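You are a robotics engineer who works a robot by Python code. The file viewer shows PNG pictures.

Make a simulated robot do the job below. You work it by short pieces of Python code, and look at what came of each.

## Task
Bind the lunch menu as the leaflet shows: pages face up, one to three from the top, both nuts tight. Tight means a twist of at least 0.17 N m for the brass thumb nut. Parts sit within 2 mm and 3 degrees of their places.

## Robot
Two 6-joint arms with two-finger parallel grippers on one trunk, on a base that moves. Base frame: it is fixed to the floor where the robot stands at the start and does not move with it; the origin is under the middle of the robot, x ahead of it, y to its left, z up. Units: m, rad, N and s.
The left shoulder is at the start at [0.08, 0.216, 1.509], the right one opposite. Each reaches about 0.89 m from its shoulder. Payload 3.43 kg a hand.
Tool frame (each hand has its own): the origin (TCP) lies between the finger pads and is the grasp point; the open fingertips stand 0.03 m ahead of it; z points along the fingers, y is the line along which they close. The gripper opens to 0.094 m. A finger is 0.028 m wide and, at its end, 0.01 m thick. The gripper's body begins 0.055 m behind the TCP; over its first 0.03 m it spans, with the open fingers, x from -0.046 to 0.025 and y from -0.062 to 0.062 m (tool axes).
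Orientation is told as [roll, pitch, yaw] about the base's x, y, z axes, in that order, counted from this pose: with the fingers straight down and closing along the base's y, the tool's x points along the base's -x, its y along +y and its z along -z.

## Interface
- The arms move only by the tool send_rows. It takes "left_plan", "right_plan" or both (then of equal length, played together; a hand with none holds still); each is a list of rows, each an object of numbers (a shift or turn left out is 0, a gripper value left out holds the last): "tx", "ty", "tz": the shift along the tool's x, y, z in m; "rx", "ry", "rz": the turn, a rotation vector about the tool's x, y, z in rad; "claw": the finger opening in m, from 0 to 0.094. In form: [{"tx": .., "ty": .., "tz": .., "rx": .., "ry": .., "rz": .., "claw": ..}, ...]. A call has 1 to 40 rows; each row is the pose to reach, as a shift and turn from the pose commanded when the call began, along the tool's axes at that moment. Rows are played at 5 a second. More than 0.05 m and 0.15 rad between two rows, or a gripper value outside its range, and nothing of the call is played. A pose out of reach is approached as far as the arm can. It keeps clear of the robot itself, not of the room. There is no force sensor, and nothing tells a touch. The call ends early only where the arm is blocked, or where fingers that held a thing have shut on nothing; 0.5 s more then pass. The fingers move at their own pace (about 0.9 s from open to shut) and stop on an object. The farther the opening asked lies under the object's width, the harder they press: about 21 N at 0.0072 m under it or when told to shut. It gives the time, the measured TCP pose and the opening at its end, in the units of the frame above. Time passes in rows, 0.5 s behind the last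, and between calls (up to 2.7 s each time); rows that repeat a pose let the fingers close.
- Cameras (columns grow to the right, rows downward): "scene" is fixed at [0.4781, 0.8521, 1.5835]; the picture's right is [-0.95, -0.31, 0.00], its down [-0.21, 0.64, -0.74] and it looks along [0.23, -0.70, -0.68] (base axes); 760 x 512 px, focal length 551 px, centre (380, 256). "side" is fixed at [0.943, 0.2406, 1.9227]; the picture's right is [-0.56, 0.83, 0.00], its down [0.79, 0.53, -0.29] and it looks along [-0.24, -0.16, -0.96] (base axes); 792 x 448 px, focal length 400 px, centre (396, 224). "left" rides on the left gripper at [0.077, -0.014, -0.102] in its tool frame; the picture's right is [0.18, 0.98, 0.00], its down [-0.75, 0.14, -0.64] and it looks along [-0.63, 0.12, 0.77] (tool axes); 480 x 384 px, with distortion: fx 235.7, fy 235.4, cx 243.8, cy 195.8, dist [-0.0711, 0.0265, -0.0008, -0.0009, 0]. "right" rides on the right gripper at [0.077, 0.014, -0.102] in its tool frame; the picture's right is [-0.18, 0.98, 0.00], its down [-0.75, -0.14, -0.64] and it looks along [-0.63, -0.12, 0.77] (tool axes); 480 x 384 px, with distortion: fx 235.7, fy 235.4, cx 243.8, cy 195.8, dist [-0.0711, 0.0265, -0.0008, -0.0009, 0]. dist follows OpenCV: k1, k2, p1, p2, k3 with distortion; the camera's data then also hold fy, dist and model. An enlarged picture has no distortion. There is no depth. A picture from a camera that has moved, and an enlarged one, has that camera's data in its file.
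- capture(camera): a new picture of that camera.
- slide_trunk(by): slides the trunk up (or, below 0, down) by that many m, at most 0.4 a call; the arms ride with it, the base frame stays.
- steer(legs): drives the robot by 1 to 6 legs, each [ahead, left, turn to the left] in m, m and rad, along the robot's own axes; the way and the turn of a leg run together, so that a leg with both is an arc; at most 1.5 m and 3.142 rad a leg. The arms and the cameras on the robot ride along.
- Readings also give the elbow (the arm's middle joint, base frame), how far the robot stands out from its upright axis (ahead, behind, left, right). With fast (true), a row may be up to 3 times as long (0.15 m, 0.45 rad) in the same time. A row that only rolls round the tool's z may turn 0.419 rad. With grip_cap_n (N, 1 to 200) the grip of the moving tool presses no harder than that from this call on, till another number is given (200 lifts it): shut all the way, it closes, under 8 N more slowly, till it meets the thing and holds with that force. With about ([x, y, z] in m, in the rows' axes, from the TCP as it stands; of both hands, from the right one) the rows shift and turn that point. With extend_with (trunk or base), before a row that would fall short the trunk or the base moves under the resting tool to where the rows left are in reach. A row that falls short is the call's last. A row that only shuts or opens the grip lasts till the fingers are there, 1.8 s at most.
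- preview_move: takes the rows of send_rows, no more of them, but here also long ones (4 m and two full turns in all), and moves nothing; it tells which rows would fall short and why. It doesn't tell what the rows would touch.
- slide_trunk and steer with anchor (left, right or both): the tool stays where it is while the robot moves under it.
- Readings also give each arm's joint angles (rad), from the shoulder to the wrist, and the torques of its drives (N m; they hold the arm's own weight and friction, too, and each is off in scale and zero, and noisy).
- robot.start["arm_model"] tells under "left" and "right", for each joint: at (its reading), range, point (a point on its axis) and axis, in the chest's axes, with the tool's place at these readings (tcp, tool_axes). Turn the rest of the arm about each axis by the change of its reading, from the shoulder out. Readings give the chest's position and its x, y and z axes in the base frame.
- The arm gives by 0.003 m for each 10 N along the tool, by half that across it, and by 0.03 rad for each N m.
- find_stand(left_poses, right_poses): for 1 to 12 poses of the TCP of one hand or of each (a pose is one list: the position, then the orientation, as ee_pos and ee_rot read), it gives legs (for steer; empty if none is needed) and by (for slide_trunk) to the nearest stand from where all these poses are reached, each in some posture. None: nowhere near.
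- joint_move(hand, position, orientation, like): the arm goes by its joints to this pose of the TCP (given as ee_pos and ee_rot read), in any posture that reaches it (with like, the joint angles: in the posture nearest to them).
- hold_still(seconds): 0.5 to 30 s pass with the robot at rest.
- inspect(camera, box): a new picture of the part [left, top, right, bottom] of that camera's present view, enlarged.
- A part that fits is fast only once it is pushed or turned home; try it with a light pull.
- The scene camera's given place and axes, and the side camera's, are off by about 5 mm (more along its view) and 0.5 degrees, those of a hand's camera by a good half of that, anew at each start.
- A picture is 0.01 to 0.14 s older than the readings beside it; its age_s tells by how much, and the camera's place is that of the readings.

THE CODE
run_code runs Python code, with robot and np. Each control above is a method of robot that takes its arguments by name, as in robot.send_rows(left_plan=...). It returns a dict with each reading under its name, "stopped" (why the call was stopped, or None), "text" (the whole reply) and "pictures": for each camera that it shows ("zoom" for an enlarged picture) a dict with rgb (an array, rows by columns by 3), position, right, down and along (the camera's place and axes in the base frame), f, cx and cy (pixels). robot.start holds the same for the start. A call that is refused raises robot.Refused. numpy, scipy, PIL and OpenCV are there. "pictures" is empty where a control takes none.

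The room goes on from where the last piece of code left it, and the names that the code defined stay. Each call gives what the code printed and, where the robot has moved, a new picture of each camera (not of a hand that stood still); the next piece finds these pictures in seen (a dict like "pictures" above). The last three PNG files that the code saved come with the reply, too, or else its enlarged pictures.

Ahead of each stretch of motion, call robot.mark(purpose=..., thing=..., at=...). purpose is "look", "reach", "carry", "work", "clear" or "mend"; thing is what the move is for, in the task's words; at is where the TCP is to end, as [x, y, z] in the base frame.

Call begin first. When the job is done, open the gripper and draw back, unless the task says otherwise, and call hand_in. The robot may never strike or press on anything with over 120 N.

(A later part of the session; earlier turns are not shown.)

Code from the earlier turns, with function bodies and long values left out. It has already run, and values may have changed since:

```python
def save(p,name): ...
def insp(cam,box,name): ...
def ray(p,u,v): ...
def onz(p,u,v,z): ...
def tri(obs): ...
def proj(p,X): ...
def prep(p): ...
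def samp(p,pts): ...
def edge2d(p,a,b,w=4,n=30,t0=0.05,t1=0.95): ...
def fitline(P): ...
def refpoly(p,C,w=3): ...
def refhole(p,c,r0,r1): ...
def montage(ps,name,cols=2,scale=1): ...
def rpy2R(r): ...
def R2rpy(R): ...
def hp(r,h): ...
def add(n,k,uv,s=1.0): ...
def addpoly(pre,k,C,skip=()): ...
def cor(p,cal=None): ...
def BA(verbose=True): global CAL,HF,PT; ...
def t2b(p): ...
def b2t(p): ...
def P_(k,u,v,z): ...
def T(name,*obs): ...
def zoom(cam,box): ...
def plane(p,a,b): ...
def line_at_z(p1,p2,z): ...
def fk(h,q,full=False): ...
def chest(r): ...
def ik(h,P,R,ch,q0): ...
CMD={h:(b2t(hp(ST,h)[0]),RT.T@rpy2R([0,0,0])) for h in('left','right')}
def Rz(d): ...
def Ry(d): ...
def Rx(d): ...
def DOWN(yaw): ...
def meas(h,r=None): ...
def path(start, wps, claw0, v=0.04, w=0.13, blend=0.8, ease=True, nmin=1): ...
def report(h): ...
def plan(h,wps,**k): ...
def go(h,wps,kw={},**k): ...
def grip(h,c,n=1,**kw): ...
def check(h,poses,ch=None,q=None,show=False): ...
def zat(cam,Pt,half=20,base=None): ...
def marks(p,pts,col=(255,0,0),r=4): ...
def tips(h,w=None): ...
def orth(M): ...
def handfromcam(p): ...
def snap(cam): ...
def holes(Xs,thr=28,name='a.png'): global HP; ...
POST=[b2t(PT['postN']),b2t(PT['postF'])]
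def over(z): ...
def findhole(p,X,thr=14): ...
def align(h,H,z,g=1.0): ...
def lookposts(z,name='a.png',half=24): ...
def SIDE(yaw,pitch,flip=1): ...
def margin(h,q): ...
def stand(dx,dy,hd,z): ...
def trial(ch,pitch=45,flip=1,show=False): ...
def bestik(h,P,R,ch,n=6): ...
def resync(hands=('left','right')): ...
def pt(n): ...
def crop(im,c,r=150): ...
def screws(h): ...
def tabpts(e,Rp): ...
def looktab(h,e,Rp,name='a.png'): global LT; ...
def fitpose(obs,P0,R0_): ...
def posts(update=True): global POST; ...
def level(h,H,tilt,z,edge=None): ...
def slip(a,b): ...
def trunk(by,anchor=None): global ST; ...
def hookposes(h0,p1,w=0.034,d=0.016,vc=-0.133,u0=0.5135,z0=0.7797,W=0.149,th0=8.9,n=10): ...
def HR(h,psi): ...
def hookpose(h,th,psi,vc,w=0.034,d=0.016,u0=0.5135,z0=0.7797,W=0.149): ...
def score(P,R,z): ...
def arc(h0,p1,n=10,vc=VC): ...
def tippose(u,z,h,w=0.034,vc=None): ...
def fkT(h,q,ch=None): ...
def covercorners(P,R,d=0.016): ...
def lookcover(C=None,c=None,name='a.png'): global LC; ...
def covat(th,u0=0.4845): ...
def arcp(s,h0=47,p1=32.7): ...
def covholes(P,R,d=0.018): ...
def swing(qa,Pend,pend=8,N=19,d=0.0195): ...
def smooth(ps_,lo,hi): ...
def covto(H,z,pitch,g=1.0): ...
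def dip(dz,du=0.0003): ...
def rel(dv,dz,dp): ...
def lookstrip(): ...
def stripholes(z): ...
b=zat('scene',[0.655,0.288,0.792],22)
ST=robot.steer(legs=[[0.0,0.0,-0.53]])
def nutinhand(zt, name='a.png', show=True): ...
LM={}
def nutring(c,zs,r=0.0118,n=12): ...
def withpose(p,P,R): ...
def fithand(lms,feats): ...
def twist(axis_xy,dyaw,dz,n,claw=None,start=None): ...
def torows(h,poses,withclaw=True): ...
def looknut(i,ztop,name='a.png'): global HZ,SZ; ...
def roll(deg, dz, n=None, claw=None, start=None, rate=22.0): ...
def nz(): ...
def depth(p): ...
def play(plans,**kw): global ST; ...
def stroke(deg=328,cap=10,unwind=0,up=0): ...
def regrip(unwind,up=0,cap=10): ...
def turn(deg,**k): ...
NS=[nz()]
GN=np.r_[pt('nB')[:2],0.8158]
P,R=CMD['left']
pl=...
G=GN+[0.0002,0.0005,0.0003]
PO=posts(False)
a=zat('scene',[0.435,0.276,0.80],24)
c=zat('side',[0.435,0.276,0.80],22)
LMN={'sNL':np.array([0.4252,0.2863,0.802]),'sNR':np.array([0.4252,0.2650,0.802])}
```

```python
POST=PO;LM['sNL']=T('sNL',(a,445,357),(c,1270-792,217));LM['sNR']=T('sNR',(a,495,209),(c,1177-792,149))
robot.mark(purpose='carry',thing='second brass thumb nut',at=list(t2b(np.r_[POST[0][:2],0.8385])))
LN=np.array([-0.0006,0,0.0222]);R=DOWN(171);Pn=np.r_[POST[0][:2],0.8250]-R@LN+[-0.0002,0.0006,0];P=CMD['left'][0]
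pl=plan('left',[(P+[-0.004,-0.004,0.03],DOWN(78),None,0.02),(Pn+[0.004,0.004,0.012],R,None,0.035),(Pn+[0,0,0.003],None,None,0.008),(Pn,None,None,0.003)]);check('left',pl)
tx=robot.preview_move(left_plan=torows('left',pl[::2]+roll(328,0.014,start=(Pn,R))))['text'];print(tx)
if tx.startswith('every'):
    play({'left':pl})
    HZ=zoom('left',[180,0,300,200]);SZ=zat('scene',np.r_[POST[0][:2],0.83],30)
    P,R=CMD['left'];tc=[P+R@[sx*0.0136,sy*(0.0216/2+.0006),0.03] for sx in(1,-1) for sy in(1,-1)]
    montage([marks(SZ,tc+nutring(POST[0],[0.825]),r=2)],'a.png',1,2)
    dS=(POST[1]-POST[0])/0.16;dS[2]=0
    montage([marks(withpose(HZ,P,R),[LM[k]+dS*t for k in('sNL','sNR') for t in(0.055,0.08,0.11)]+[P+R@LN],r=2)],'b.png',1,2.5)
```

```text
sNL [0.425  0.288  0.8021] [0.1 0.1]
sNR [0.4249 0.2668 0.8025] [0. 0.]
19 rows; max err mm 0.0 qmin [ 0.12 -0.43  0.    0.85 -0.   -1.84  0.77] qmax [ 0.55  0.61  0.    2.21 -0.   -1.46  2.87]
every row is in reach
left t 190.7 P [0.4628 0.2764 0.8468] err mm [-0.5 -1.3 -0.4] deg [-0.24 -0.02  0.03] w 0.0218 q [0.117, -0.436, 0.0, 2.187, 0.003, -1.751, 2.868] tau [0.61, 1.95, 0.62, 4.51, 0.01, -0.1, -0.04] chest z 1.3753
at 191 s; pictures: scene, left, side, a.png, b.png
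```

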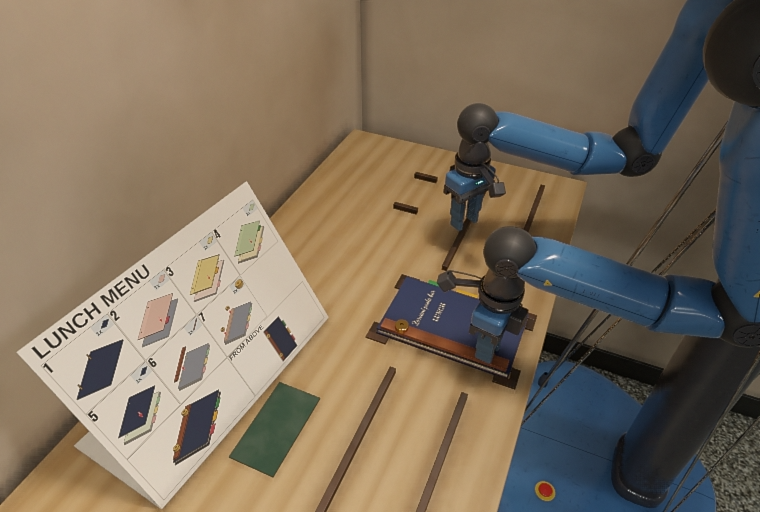

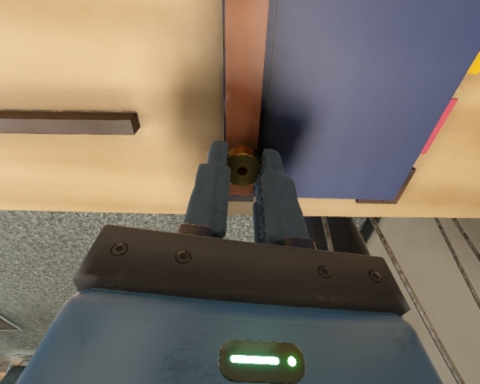

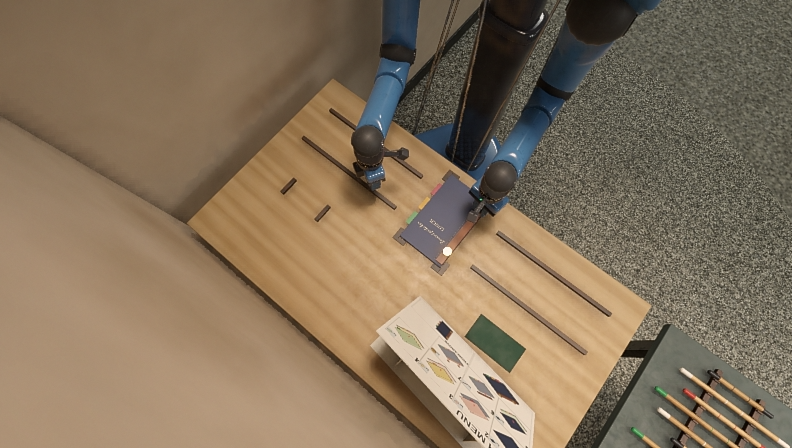

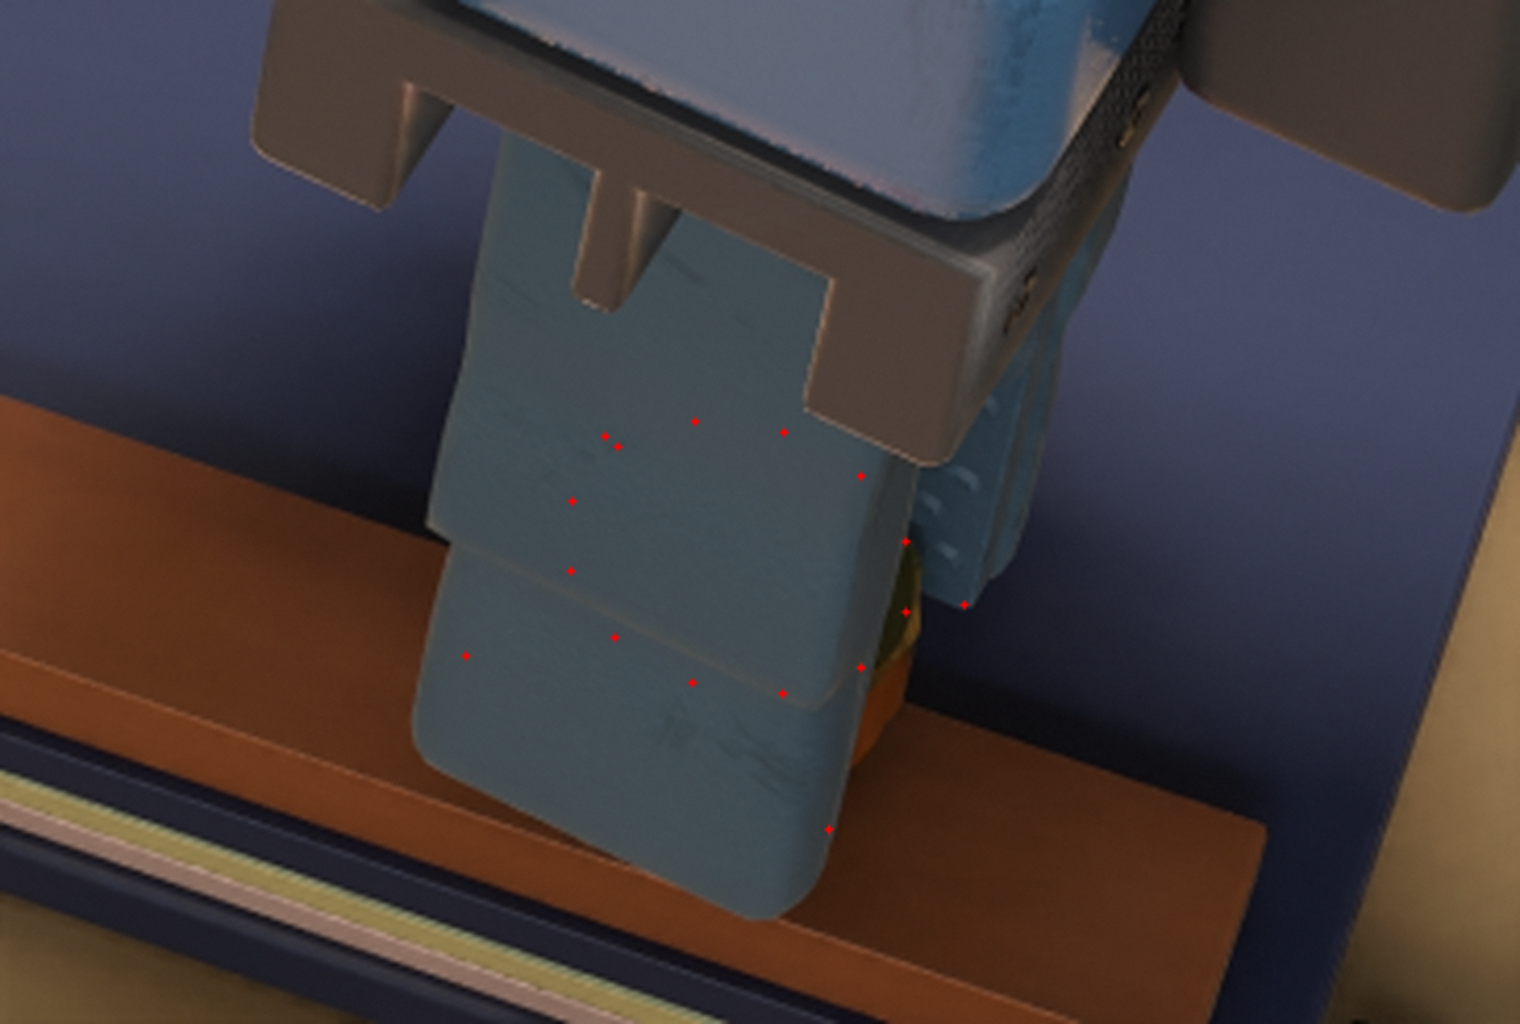

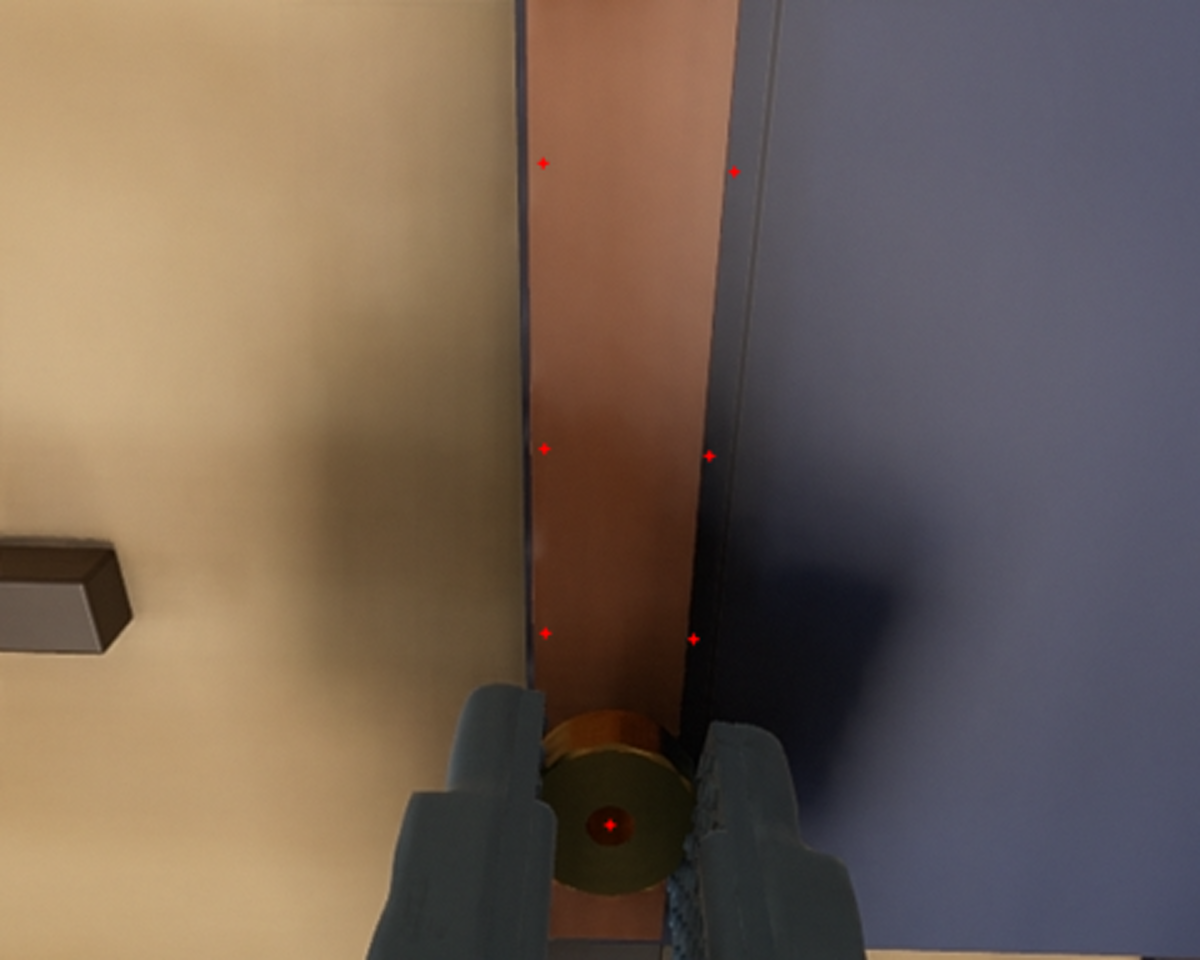

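```python
P,R=CMD['left'];P=P+[0.0002,0.0004,0];z0=meas('left')[0][2];t3=ST['left_joint torques'][3]
play({'left':[(P-[0,0,d],R,None) for d in(.0008,.002,.004,.006)]})
if z0-meas('left')[0][2]>0.0045 and ST['left_joint torques'][3]>t3-1.2:
    play({'left':[(P-[0,0,d],R,None) for d in(.0075,.0086,.0094)]})
n0=nz();looknut(0,0.8171);montage([n0],'b.png',1,1.5)
```

```text
left t 192.0 P [0.4641 0.277  0.8416] err mm [ 0.6 -1.2  0.4] deg [-0.24 -0.02 -0.03] w 0.0218 q [0.122, -0.436, 0.0, 2.173, 0.003, -1.735, 2.862] tau [-0.35, 1.3, 0.76, 4.33, -0.1, -0.01, 0.03] chest z 1.3753
left t 192.6 P [0.4631 0.2788 0.8397] err mm [-0.4  0.7  1.9] deg [-0.14 -0.15  0.03] w 0.0218 q [0.12, -0.436, 0.0, 2.168, 0.003, -1.73, 2.864] tau [0.21, 1.01, 0.7, 2.68, 0.04, 0.2, 0.0] chest z 1.3755
fk-cmd [-0.21 -0.65  3.32] cmd [0.4635 0.2781 0.8378]
at 193 s; pictures: scene, left, side, a.png, b.png
```

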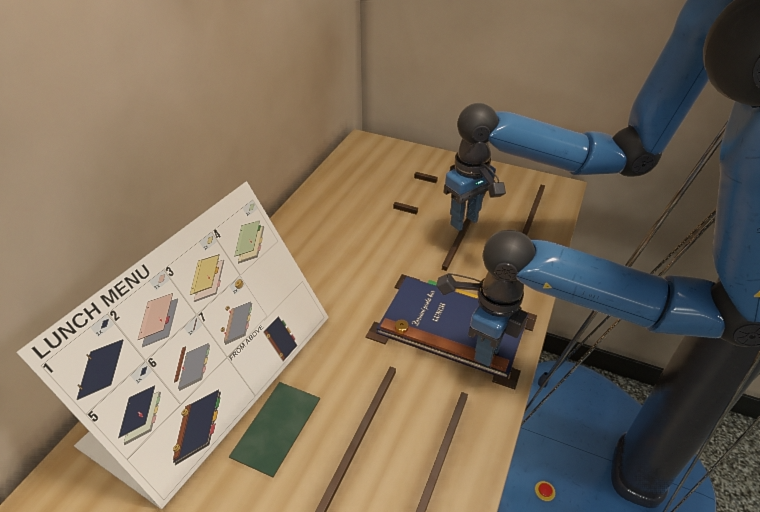

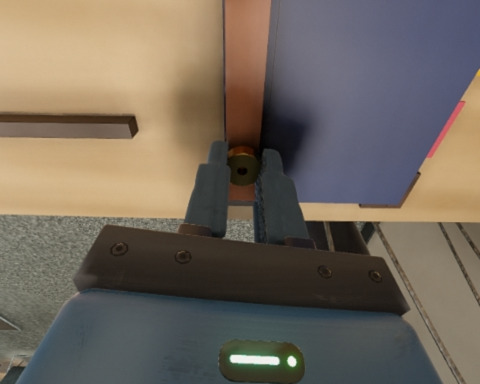

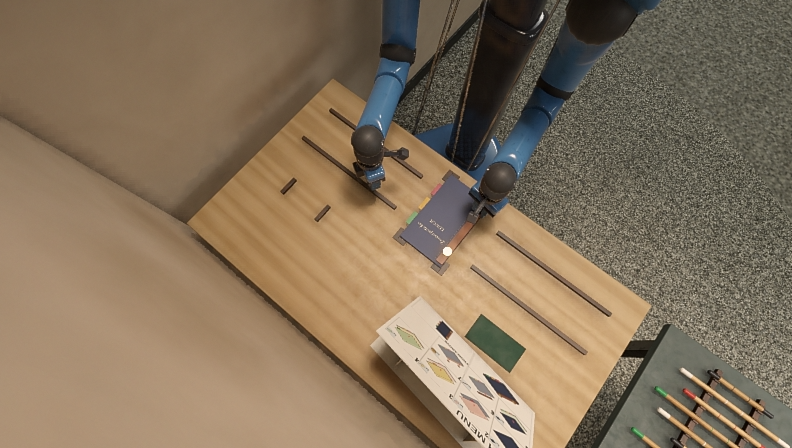

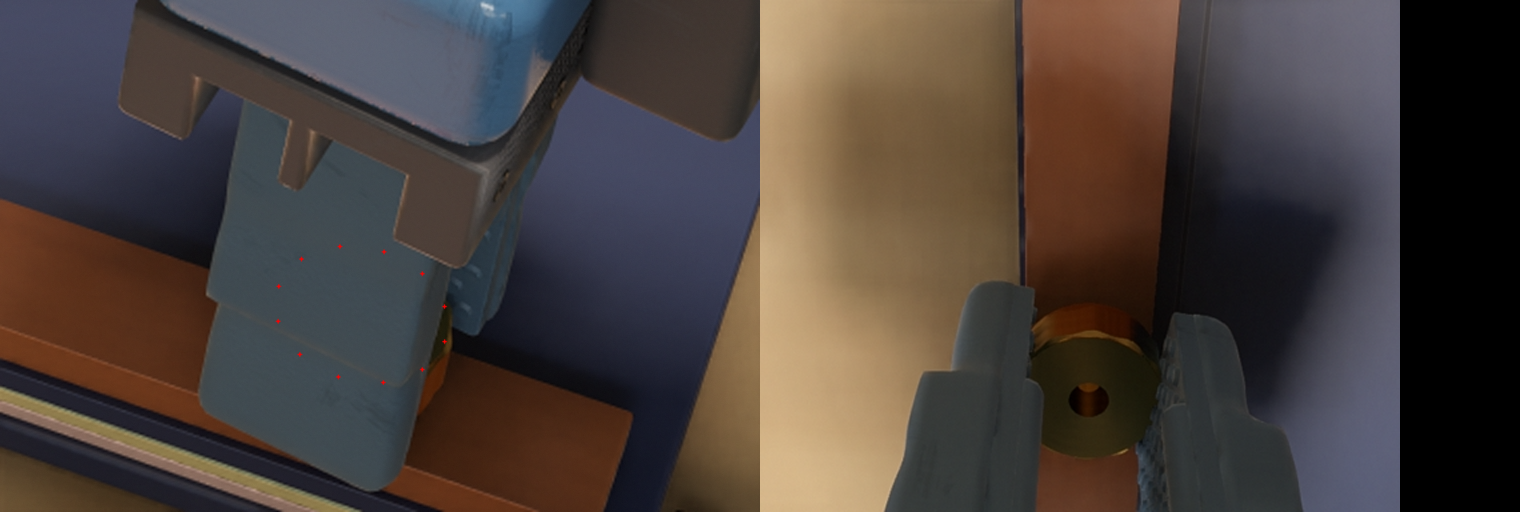

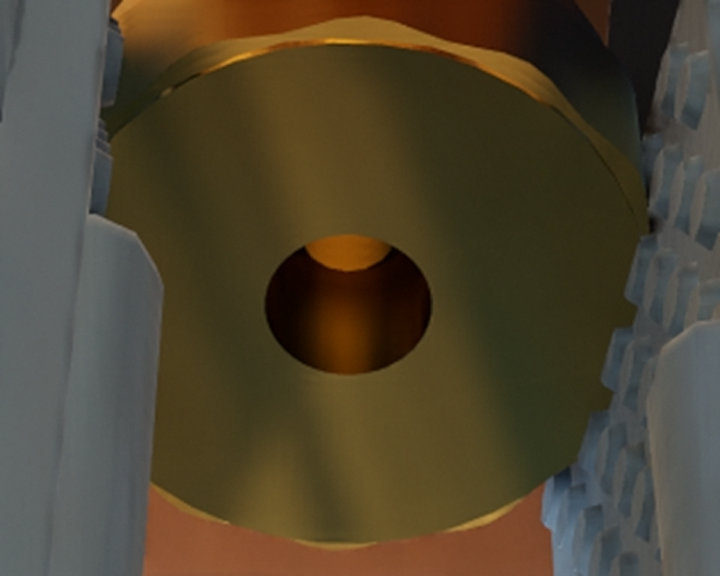

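```python
robot.mark(purpose='work',thing='second brass thumb nut',at=list(t2b(CMD['left'][0]-[0,0,0.002])))
r1=roll(330,0.0001);tx=robot.preview_move(left_plan=torows('left',r1))['text'];print(tx);assert tx.startswith('every')
play({'left':r1});NS=[nz()]
for i,up in enumerate((0.0012,0,0)):
    if abs(ST['left_joint torques'][6])>0.12 or not 0.02<ST['left_gripper_width']<0.025: break
    stroke(330,cap=200,unwind=330,up=up);NS.append(nz())
montage(NS,'b.png',4)
```

```text
every row is in reach
left t 196.4 P [0.464  0.2768 0.8387] err mm [ 0.5 -1.3  1. ] deg [ 0.02 -0.05  0.12] w 0.0218 q [0.119, -0.436, 0.0, 2.166, 0.0, -1.728, -2.894] tau [1.03, 1.15, 0.49, 3.8, -0.34, -0.03, -0.01] chest z 1.3753
left t 205.1 P [0.4633 0.2779 0.8387] err mm [-0.2 -0.2  0.7] deg [-0.07  0.03  0.12] w 0.0226 q [0.119, -0.435, 0.0, 2.159, 0.002, -1.726, -2.894] tau [0.61, 0.9, 0.57, 4.57, -0.27, -0.04, 0.06] chest z 1.3753
left t 214.0 P [0.4631 0.278  0.8383] err mm [-0.4 -0.1  1.2] deg [ 0.06  0.33 -0.11] w 0.0226 q [0.115, -0.435, 0.0, 2.157, 0.0, -1.728, -2.894] tau [0.69, 1.92, 0.58, 5.65, 0.0, 0.18, 0.0] chest z 1.3753
left t 222.7 P [0.4634 0.2774 0.8364] err mm [-0.1 -0.7  0.3] deg [ 0.13 -0.01  0.18] w 0.0213 q [0.115, -0.438, 0.0, 2.157, -0.002, -1.717, -2.887] tau [0.41, 2.29, 0.26, 4.55, -0.04, -0.13, -0.02] chest z 1.3752
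at 223 s; pictures: scene, left, side, b.png
```

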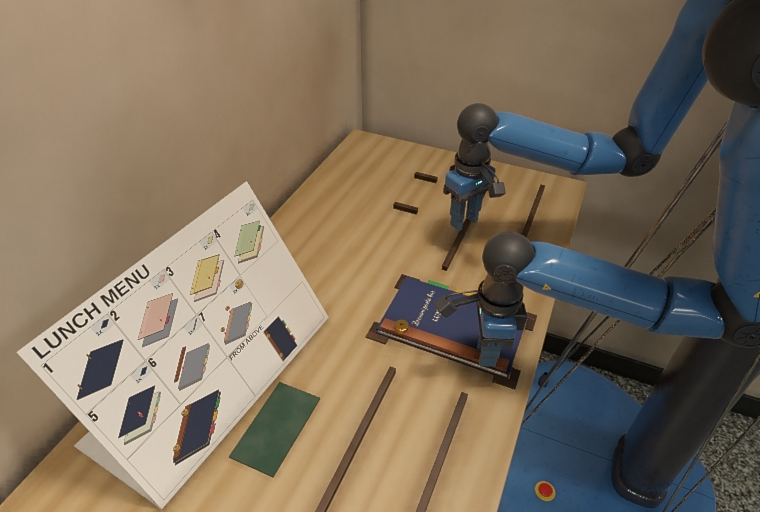

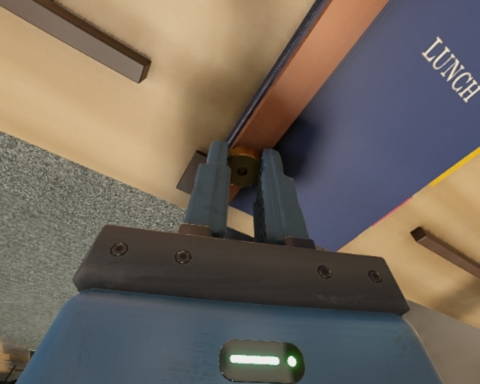

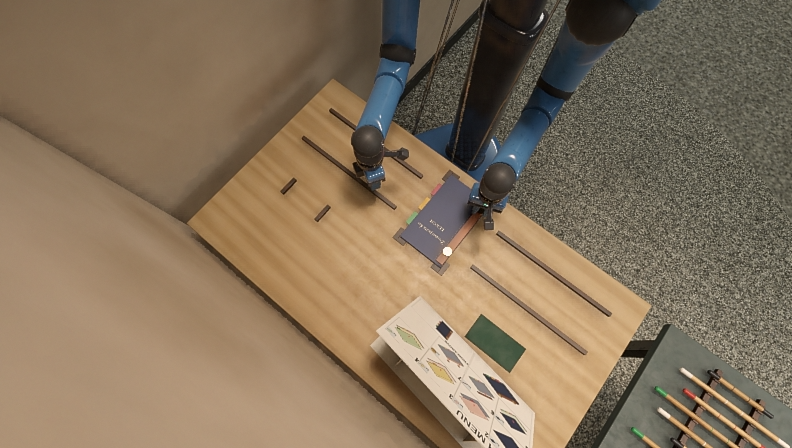

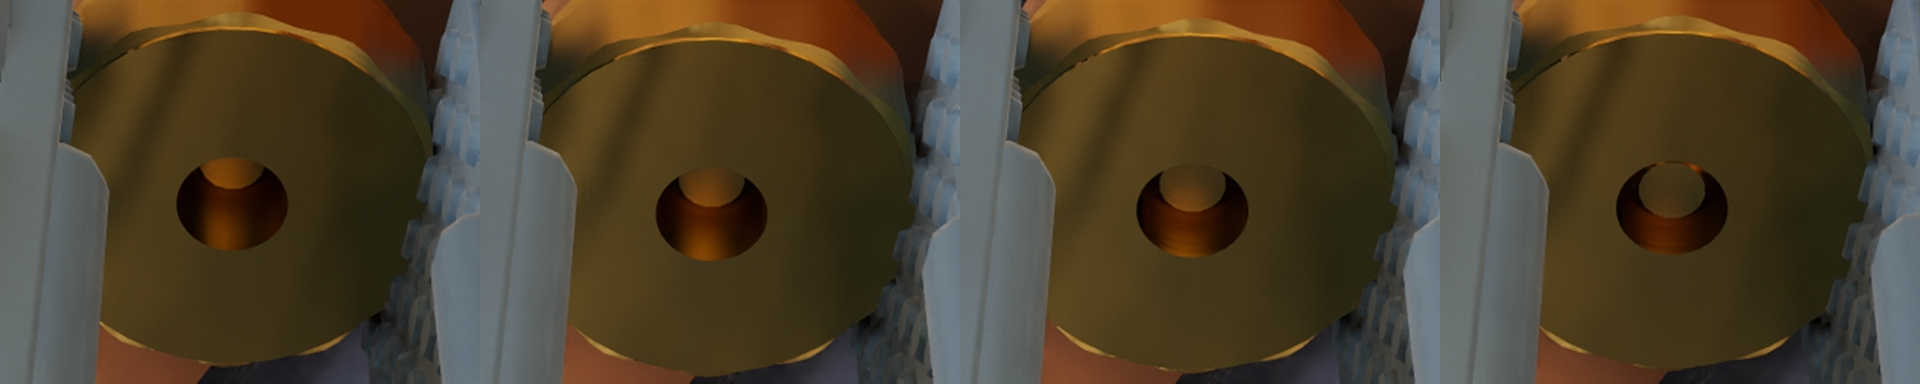

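```python
stroke(90,cap=200,unwind=240);NS=[nz()];tot=90;t=ST['left_joint torques'][6]
while tot<215 and t>-0.26:
    d=16 if t>-0.1 else 9
    t=turn(d,n=2);tot+=d;NS.append(nz());print('turned',tot,'torque',t)
montage(NS[-8:],'b.png',4)
```

```text
left t 228.3 P [0.4637 0.2772 0.8367] err mm [ 0.1 -0.9  0.8] deg [-0.29 -0.01  0.18] w 0.023 q [0.122, -0.436, 0.0, 2.157, 0.005, -1.719, -0.278] tau [1.19, 0.36, 0.26, 4.28, -0.19, -0.54, 0.04] chest z 1.3753
left t 229.0 P [0.4635 0.2771 0.8366] err mm [-0.  -1.   0.7] deg [-0.44  0.01  0.42] w 0.023 q [0.124, -0.436, 0.0, 2.155, 0.007, -1.719, -0.553] tau [1.69, 0.97, 0.51, 4.11, -0.51, -0.33, -0.04] chest z 1.375
turned 106 torque -0.04
left t 229.7 P [0.463  0.277  0.8365] err mm [-0.5 -1.1  0.7] deg [-0.09  0.08  0.15] w 0.0216 q [0.12, -0.438, 0.0, 2.157, 0.003, -1.717, -0.834] tau [1.46, 1.37, 0.48, 4.44, -0.32, 0.02, -0.08] chest z 1.375
turned 122 torque -0.08
left t 230.5 P [0.4625 0.2779 0.838 ] err mm [-1.  -0.2  2.2] deg [-0.14 -0.09  0.39] w 0.0216 q [0.124, -0.438, 0.0, 2.157, 0.005, -1.719, -1.114] tau [1.13, 0.92, 0.59, 4.09, -0.31, -0.11, -0.15] chest z 1.375
turned 138 torque -0.15
left t 231.1 P [0.4626 0.278  0.8379] err mm [-0.9 -0.1  2.2] deg [-0.3   0.11  0.68] w 0.0216 q [0.124, -0.435, 0.0, 2.154, 0.005, -1.723, -1.262] tau [0.92, 2.69, 0.56, 4.2, -0.14, 0.23, -0.19] chest z 1.375
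turned 147 torque -0.19
left t 232.0 P [0.4628 0.2778 0.8379] err mm [-0.7 -0.3  2.2] deg [0.07 0.2  0.29] w 0.0217 q [0.115, -0.436, 0.0, 2.155, 0.0, -1.721, -1.419] tau [0.27, 1.68, 0.71, 4.72, -0.33, 0.38, -0.23] chest z 1.375
turned 156 torque -0.23
left t 232.6 P [0.4628 0.278  0.8379] err mm [-0.7 -0.1  2.2] deg [0.09 0.18 0.81] w 0.0229 q [0.115, -0.436, 0.0, 2.155, -0.002, -1.723, -1.569] tau [-0.15, 1.69, 0.67, 5.21, -0.03, 0.06, -0.18] chest z 1.3742
turned 165 torque -0.18
left t 233.9 P [0.4628 0.2779 0.8378] err mm [-0.7 -0.2  2.1] deg [0.18 0.16 0.41] w 0.023 q [0.115, -0.436, 0.0, 2.154, -0.002, -1.721, -1.731] tau [1.19, 1.28, 0.37, 3.28, 0.03, 0.04, -0.05] chest z 1.3744
turned 174 torque -0.05
left t 234.7 P [0.4629 0.2778 0.8362] err mm [-0.6 -0.3  0.6] deg [-0.33  0.11  0.02] w 0.0222 q [0.126, -0.433, 0.0, 2.152, 0.007, -1.723, -2.026] tau [0.67, 2.59, 0.59, 4.03, -0.05, 0.34, 0.03] chest z 1.3744
turned 190 torque 0.03
left t 235.6 P [0.4632 0.2781 0.8361] err mm [-0.3 -0.   0.5] deg [-0.13  0.02  0.27] w 0.0224 q [0.122, -0.436, 0.0, 2.154, 0.003, -1.717, -2.299] tau [0.41, 1.28, 0.67, 4.24, 0.03, 0.18, -0.19] chest z 1.3744
turned 206 torque -0.19
left t 236.3 P [0.4631 0.2777 0.836 ] err mm [-0.4 -0.4  0.4] deg [-0.04  0.04  0.16] w 0.023 q [0.12, -0.435, 0.0, 2.152, 0.002, -1.719, -2.456] tau [-0.42, 1.28, 0.54, 4.42, 0.16, -0.01, -0.12] chest z 1.3744
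turned 215 torque -0.12
at 236 s; pictures: scene, left, side, b.png
```

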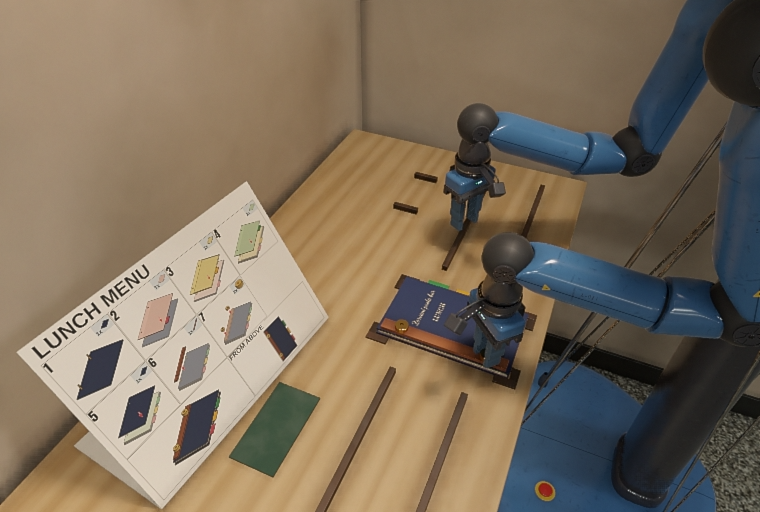

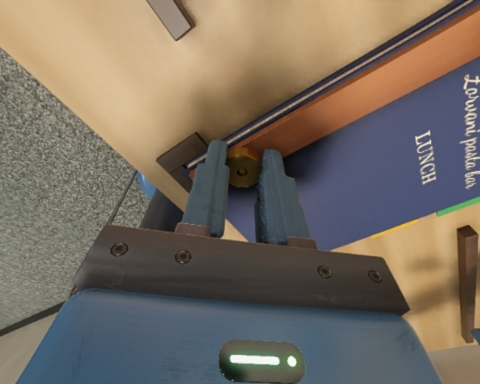

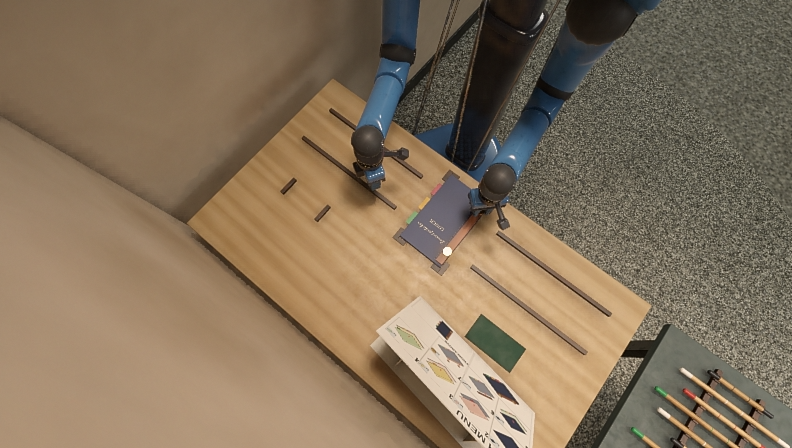

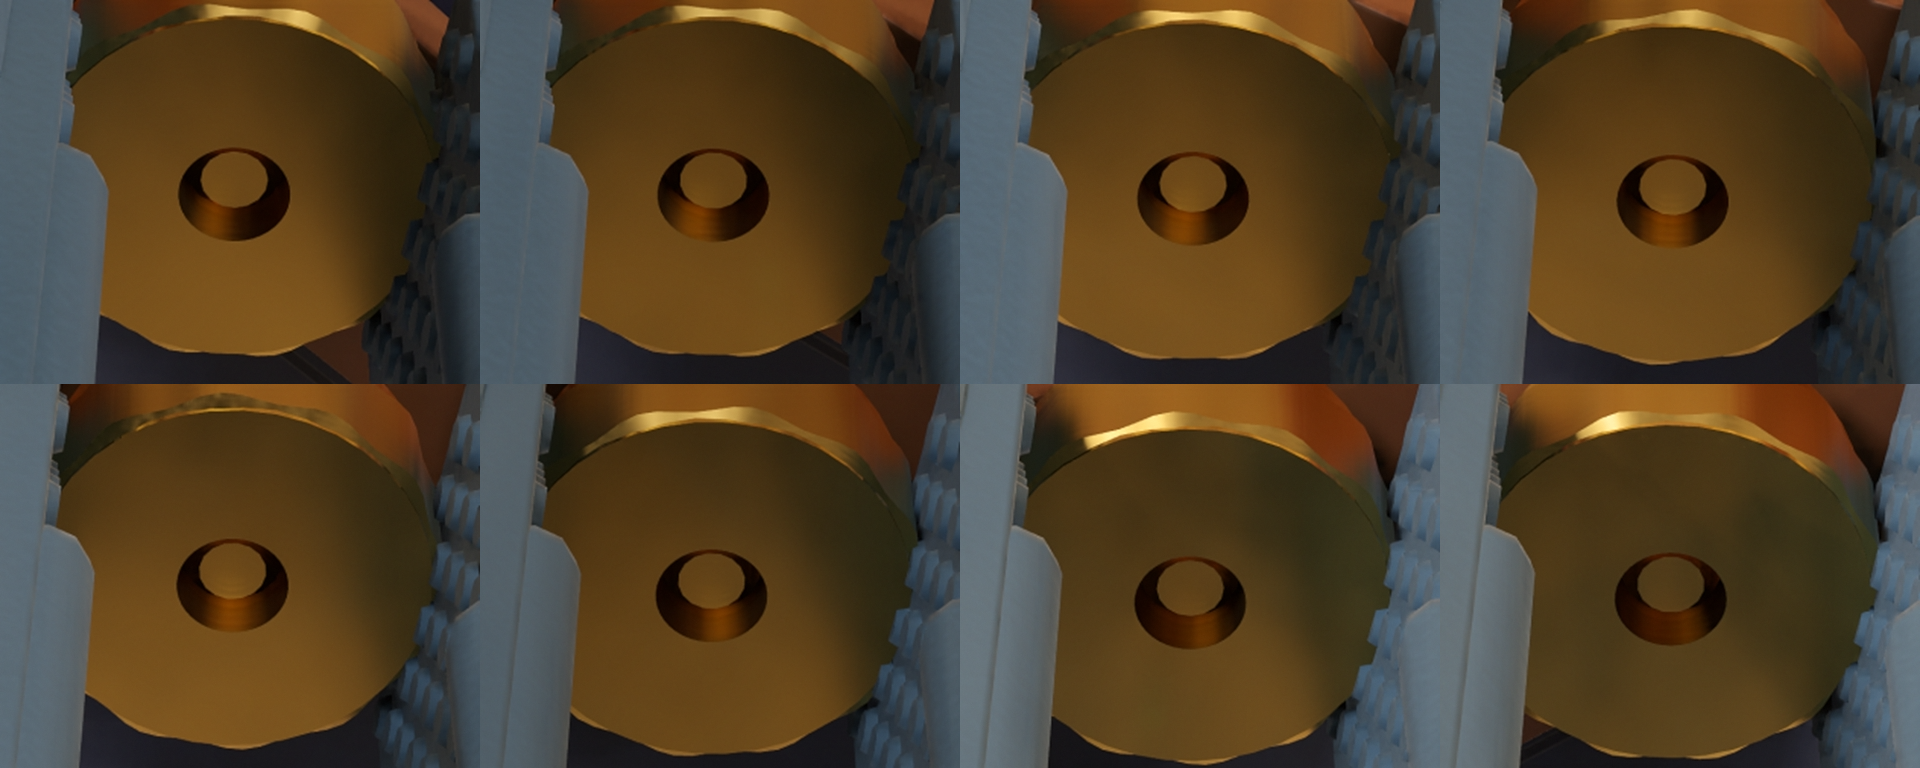

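```python
P,R=CMD['left']
robot.mark(purpose='clear',thing='second brass thumb nut',at=list(t2b([0.34,0.53,0.97])))
pl=[(P,R,0.04)]+path((P,R),[(P+[0,0,0.028],None,None,0.015),([0.34,0.53,0.875],Rz(60)@R,0.085)],0.04);check('left',pl)
tx=robot.preview_move(left_plan=torows('left',pl))['text'];print(tx);assert tx.startswith('every')
play({'left':pl});trunk(0.1)
a=zat('scene',[0.542,0.21,0.79],95);b=zat('side',[0.542,0.21,0.79],95);montage([a,b],'a.png')
E=[zat('scene',[0.45,0.28,0.80],26),zat('scene',[0.635,0.28,0.80],26),zat('side',[0.45,0.276,0.80],24),zat('side',[0.64,0.276,0.80],24)];montage(E,'b.png')
posts(False)
```

```text
13 rows; max err mm 0.0 qmin [ 0.12 -0.46  0.    2.08 -0.   -1.9  -2.67] qmax [ 1.31 -0.17  0.    2.27  0.   -1.72 -2.46]
left hand would fall short: row 6, 7, 8, 9, 10, 11, 12, 13 (row 6: the arm would meet the robot's body; short by 0.029 m and 0.105 rad; another posture of the arm reaches the last pose; with extend_with the robot looks for a place from which the rows are in reach)
Traceback (most recent call last):
  File "code99", line 5, in <module>
    tx=robot.preview_move(left_plan=torows('left',pl))['text'];print(tx);assert tx.startswith('every')
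                                                                                ~~~~~~~~~~~~~^^^^^^^^^
AssertionError
at 236 s; pictures: scene, side
```

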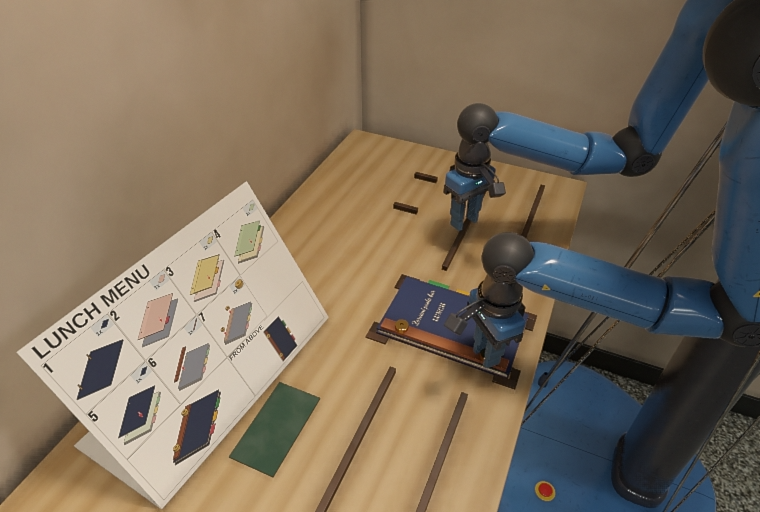

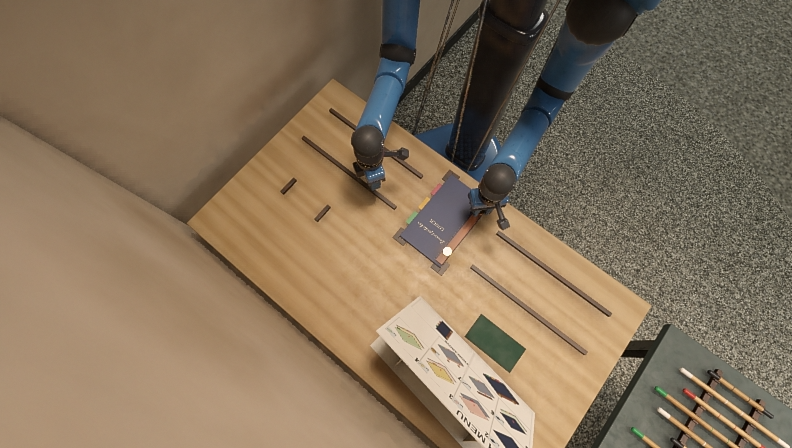

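```python
P,R=CMD['left']
print(P, np.round(R,3))
pl=[(P,R,0.04)]+path((P,R),[(P+np.array([0,0,0.028]),None,None,0.015),([0.58,0.48,0.872],Rz(30)@R,0.085)],0.04)
for p in pl: print(np.round(p[0],4), p[2])
print(robot.preview_move(left_plan=torows('left',pl))['text'])
```

```text
[0.4635 0.2781 0.8356] [[ 0.695  0.719  0.   ]
 [ 0.719 -0.695  0.   ]
 [ 0.     0.    -1.   ]]
[0.4635 0.2781 0.8356] 0.04
[0.4635 0.2781 0.8404] 0.04
[0.4635 0.2781 0.85  ] 0.04
[0.4686 0.2869 0.861 ] 0.040445345754037944
[0.4839 0.3134 0.865 ] 0.047871121461698286
[0.5031 0.3467 0.8664] 0.055296897169358636
[0.5223 0.3801 0.8678] 0.06272267287701898
[0.5416 0.4134 0.8692] 0.07014844858467932
[0.5608 0.4467 0.8706] 0.07757422429233966
[0.5736 0.4689 0.8715] 0.0825247414307799
[0.58  0.48  0.872] 0.085
every row is in reach
at 236 s; pictures: scene, side
```

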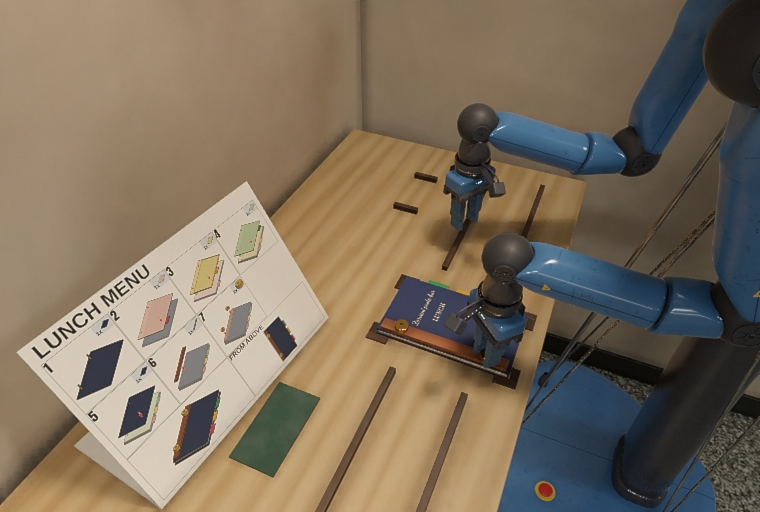

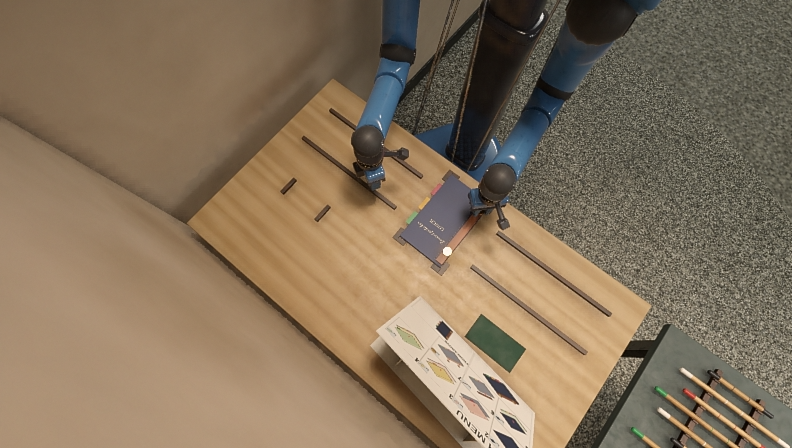

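```python
robot.mark(purpose='clear',thing='second brass thumb nut',at=[float(x) for x in t2b([0.58,0.48,0.97])])
play({'left':pl}); trunk(0.1)
a=zat('scene',[0.542,0.21,0.79],95); b=zat('side',[0.542,0.21,0.79],60)
montage([a,b],'a.png')
```

```text
left t 239.7 P [0.5811 0.4812 0.8718] err mm [ 1.1  1.2 -0.2] deg [-0.22 -0.18  0.24] w 0.0858 q [0.625, 0.103, 0.0, 1.768, 0.005, -1.869, -2.435] tau [-0.11, 7.95, 0.52, 4.45, -0.02, -0.13, 0.01] chest z 1.3744
trunk None [0.1878, 0.0209, 1.4749]
left t 241.4 P [0.5812 0.4813 0.9718] err mm [ 1.2  1.3 -0.7] deg [-0.28 -0.17  0.24] w 0.0858 q [0.623, 0.105, 0.0, 1.766, 0.005, -1.871, -2.435] tau [0.24, 8.18, 0.38, 4.43, 0.01, -0.29, -0.03] chest z 1.4749
right t 241.4 P [ 0.5974 -0.0156  0.973 ] err mm [-1.1  0.2 -0.7] deg [-0.14 -0.12  0.06] w 0.0338 q [-0.45, 0.056, 0.0, 1.829, -0.003, -1.887, 0.979] tau [-0.15, 9.91, -0.34, 6.61, 0.06, -0.11, 0.05] chest z 1.4749
at 241 s; pictures: scene, right, left, side, a.png
```

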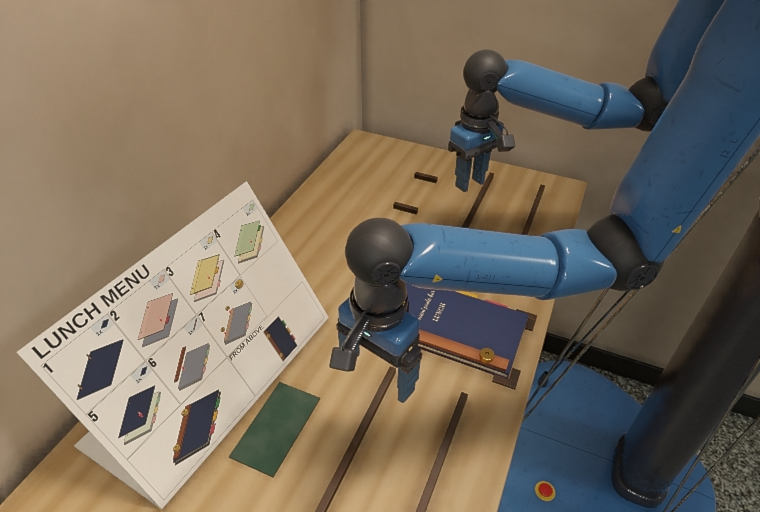

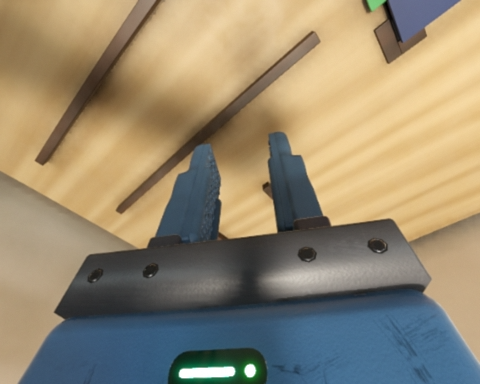

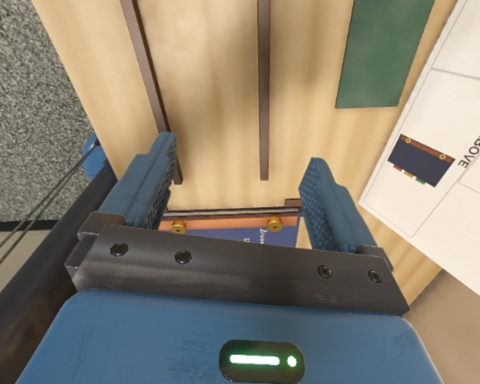

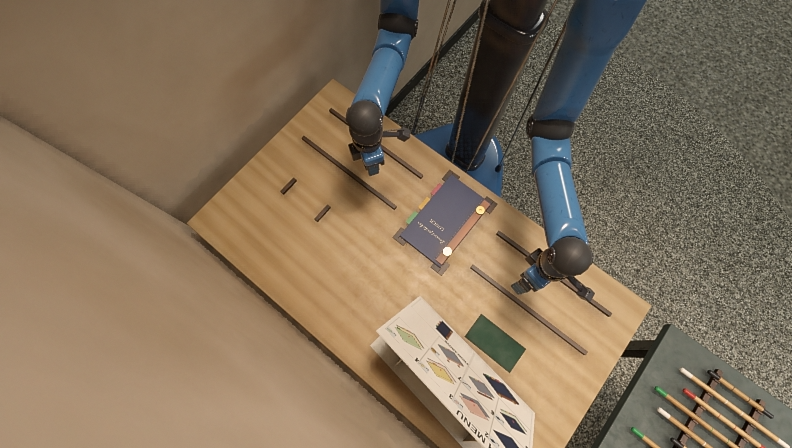

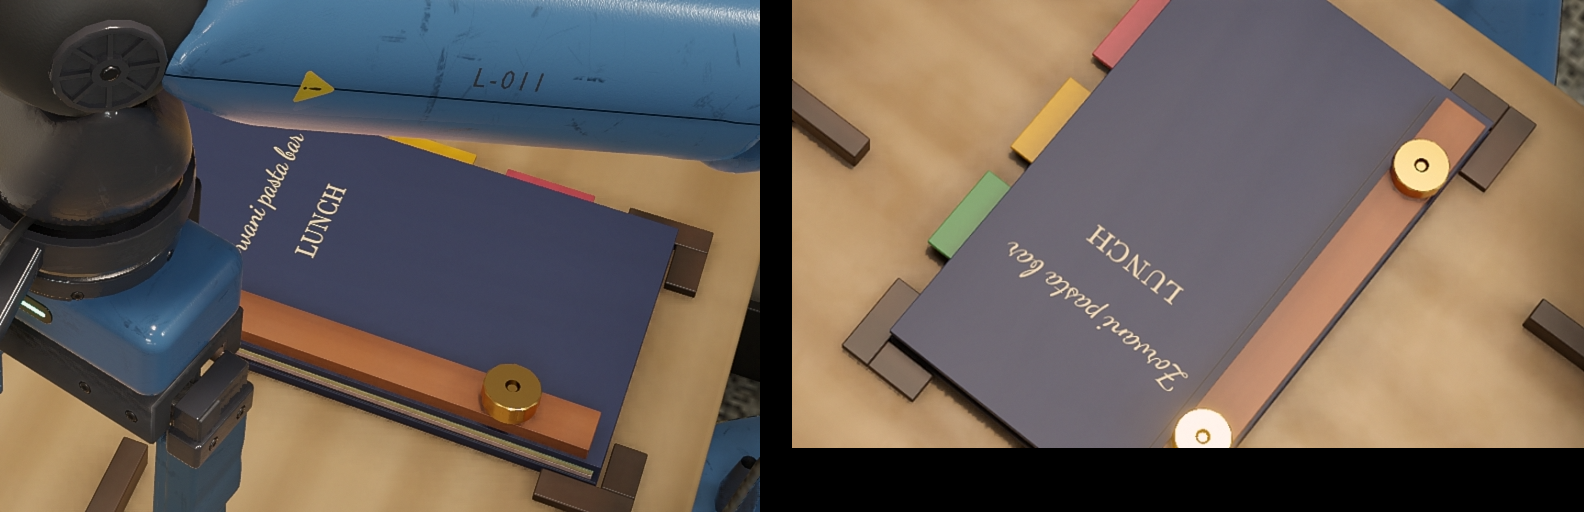

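```python
from PIL import Image
def Z(cam,box):
    return robot.inspect(camera=cam,box=box)['pictures']['zoom']['rgb']
Image.fromarray(Z('scene',[10,170,340,512])).save('a.png')
Image.fromarray(Z('side',[360,160,540,280])).save('b.png')
im=Image.fromarray(Z('left',[155,170,310,270])); im=im.resize((im.width*2,im.height*2),Image.LANCZOS)
im2=Image.fromarray(Z('scene',[450,330,530,390]))
W=Image.new('RGB',(im.width+im2.width,max(im.height,im2.height))); W.paste(im,(0,0)); W.paste(im2,(im.width,0)); W.save('c.png')
```

```text
at 241 s; pictures: a.png, b.png, c.png
```

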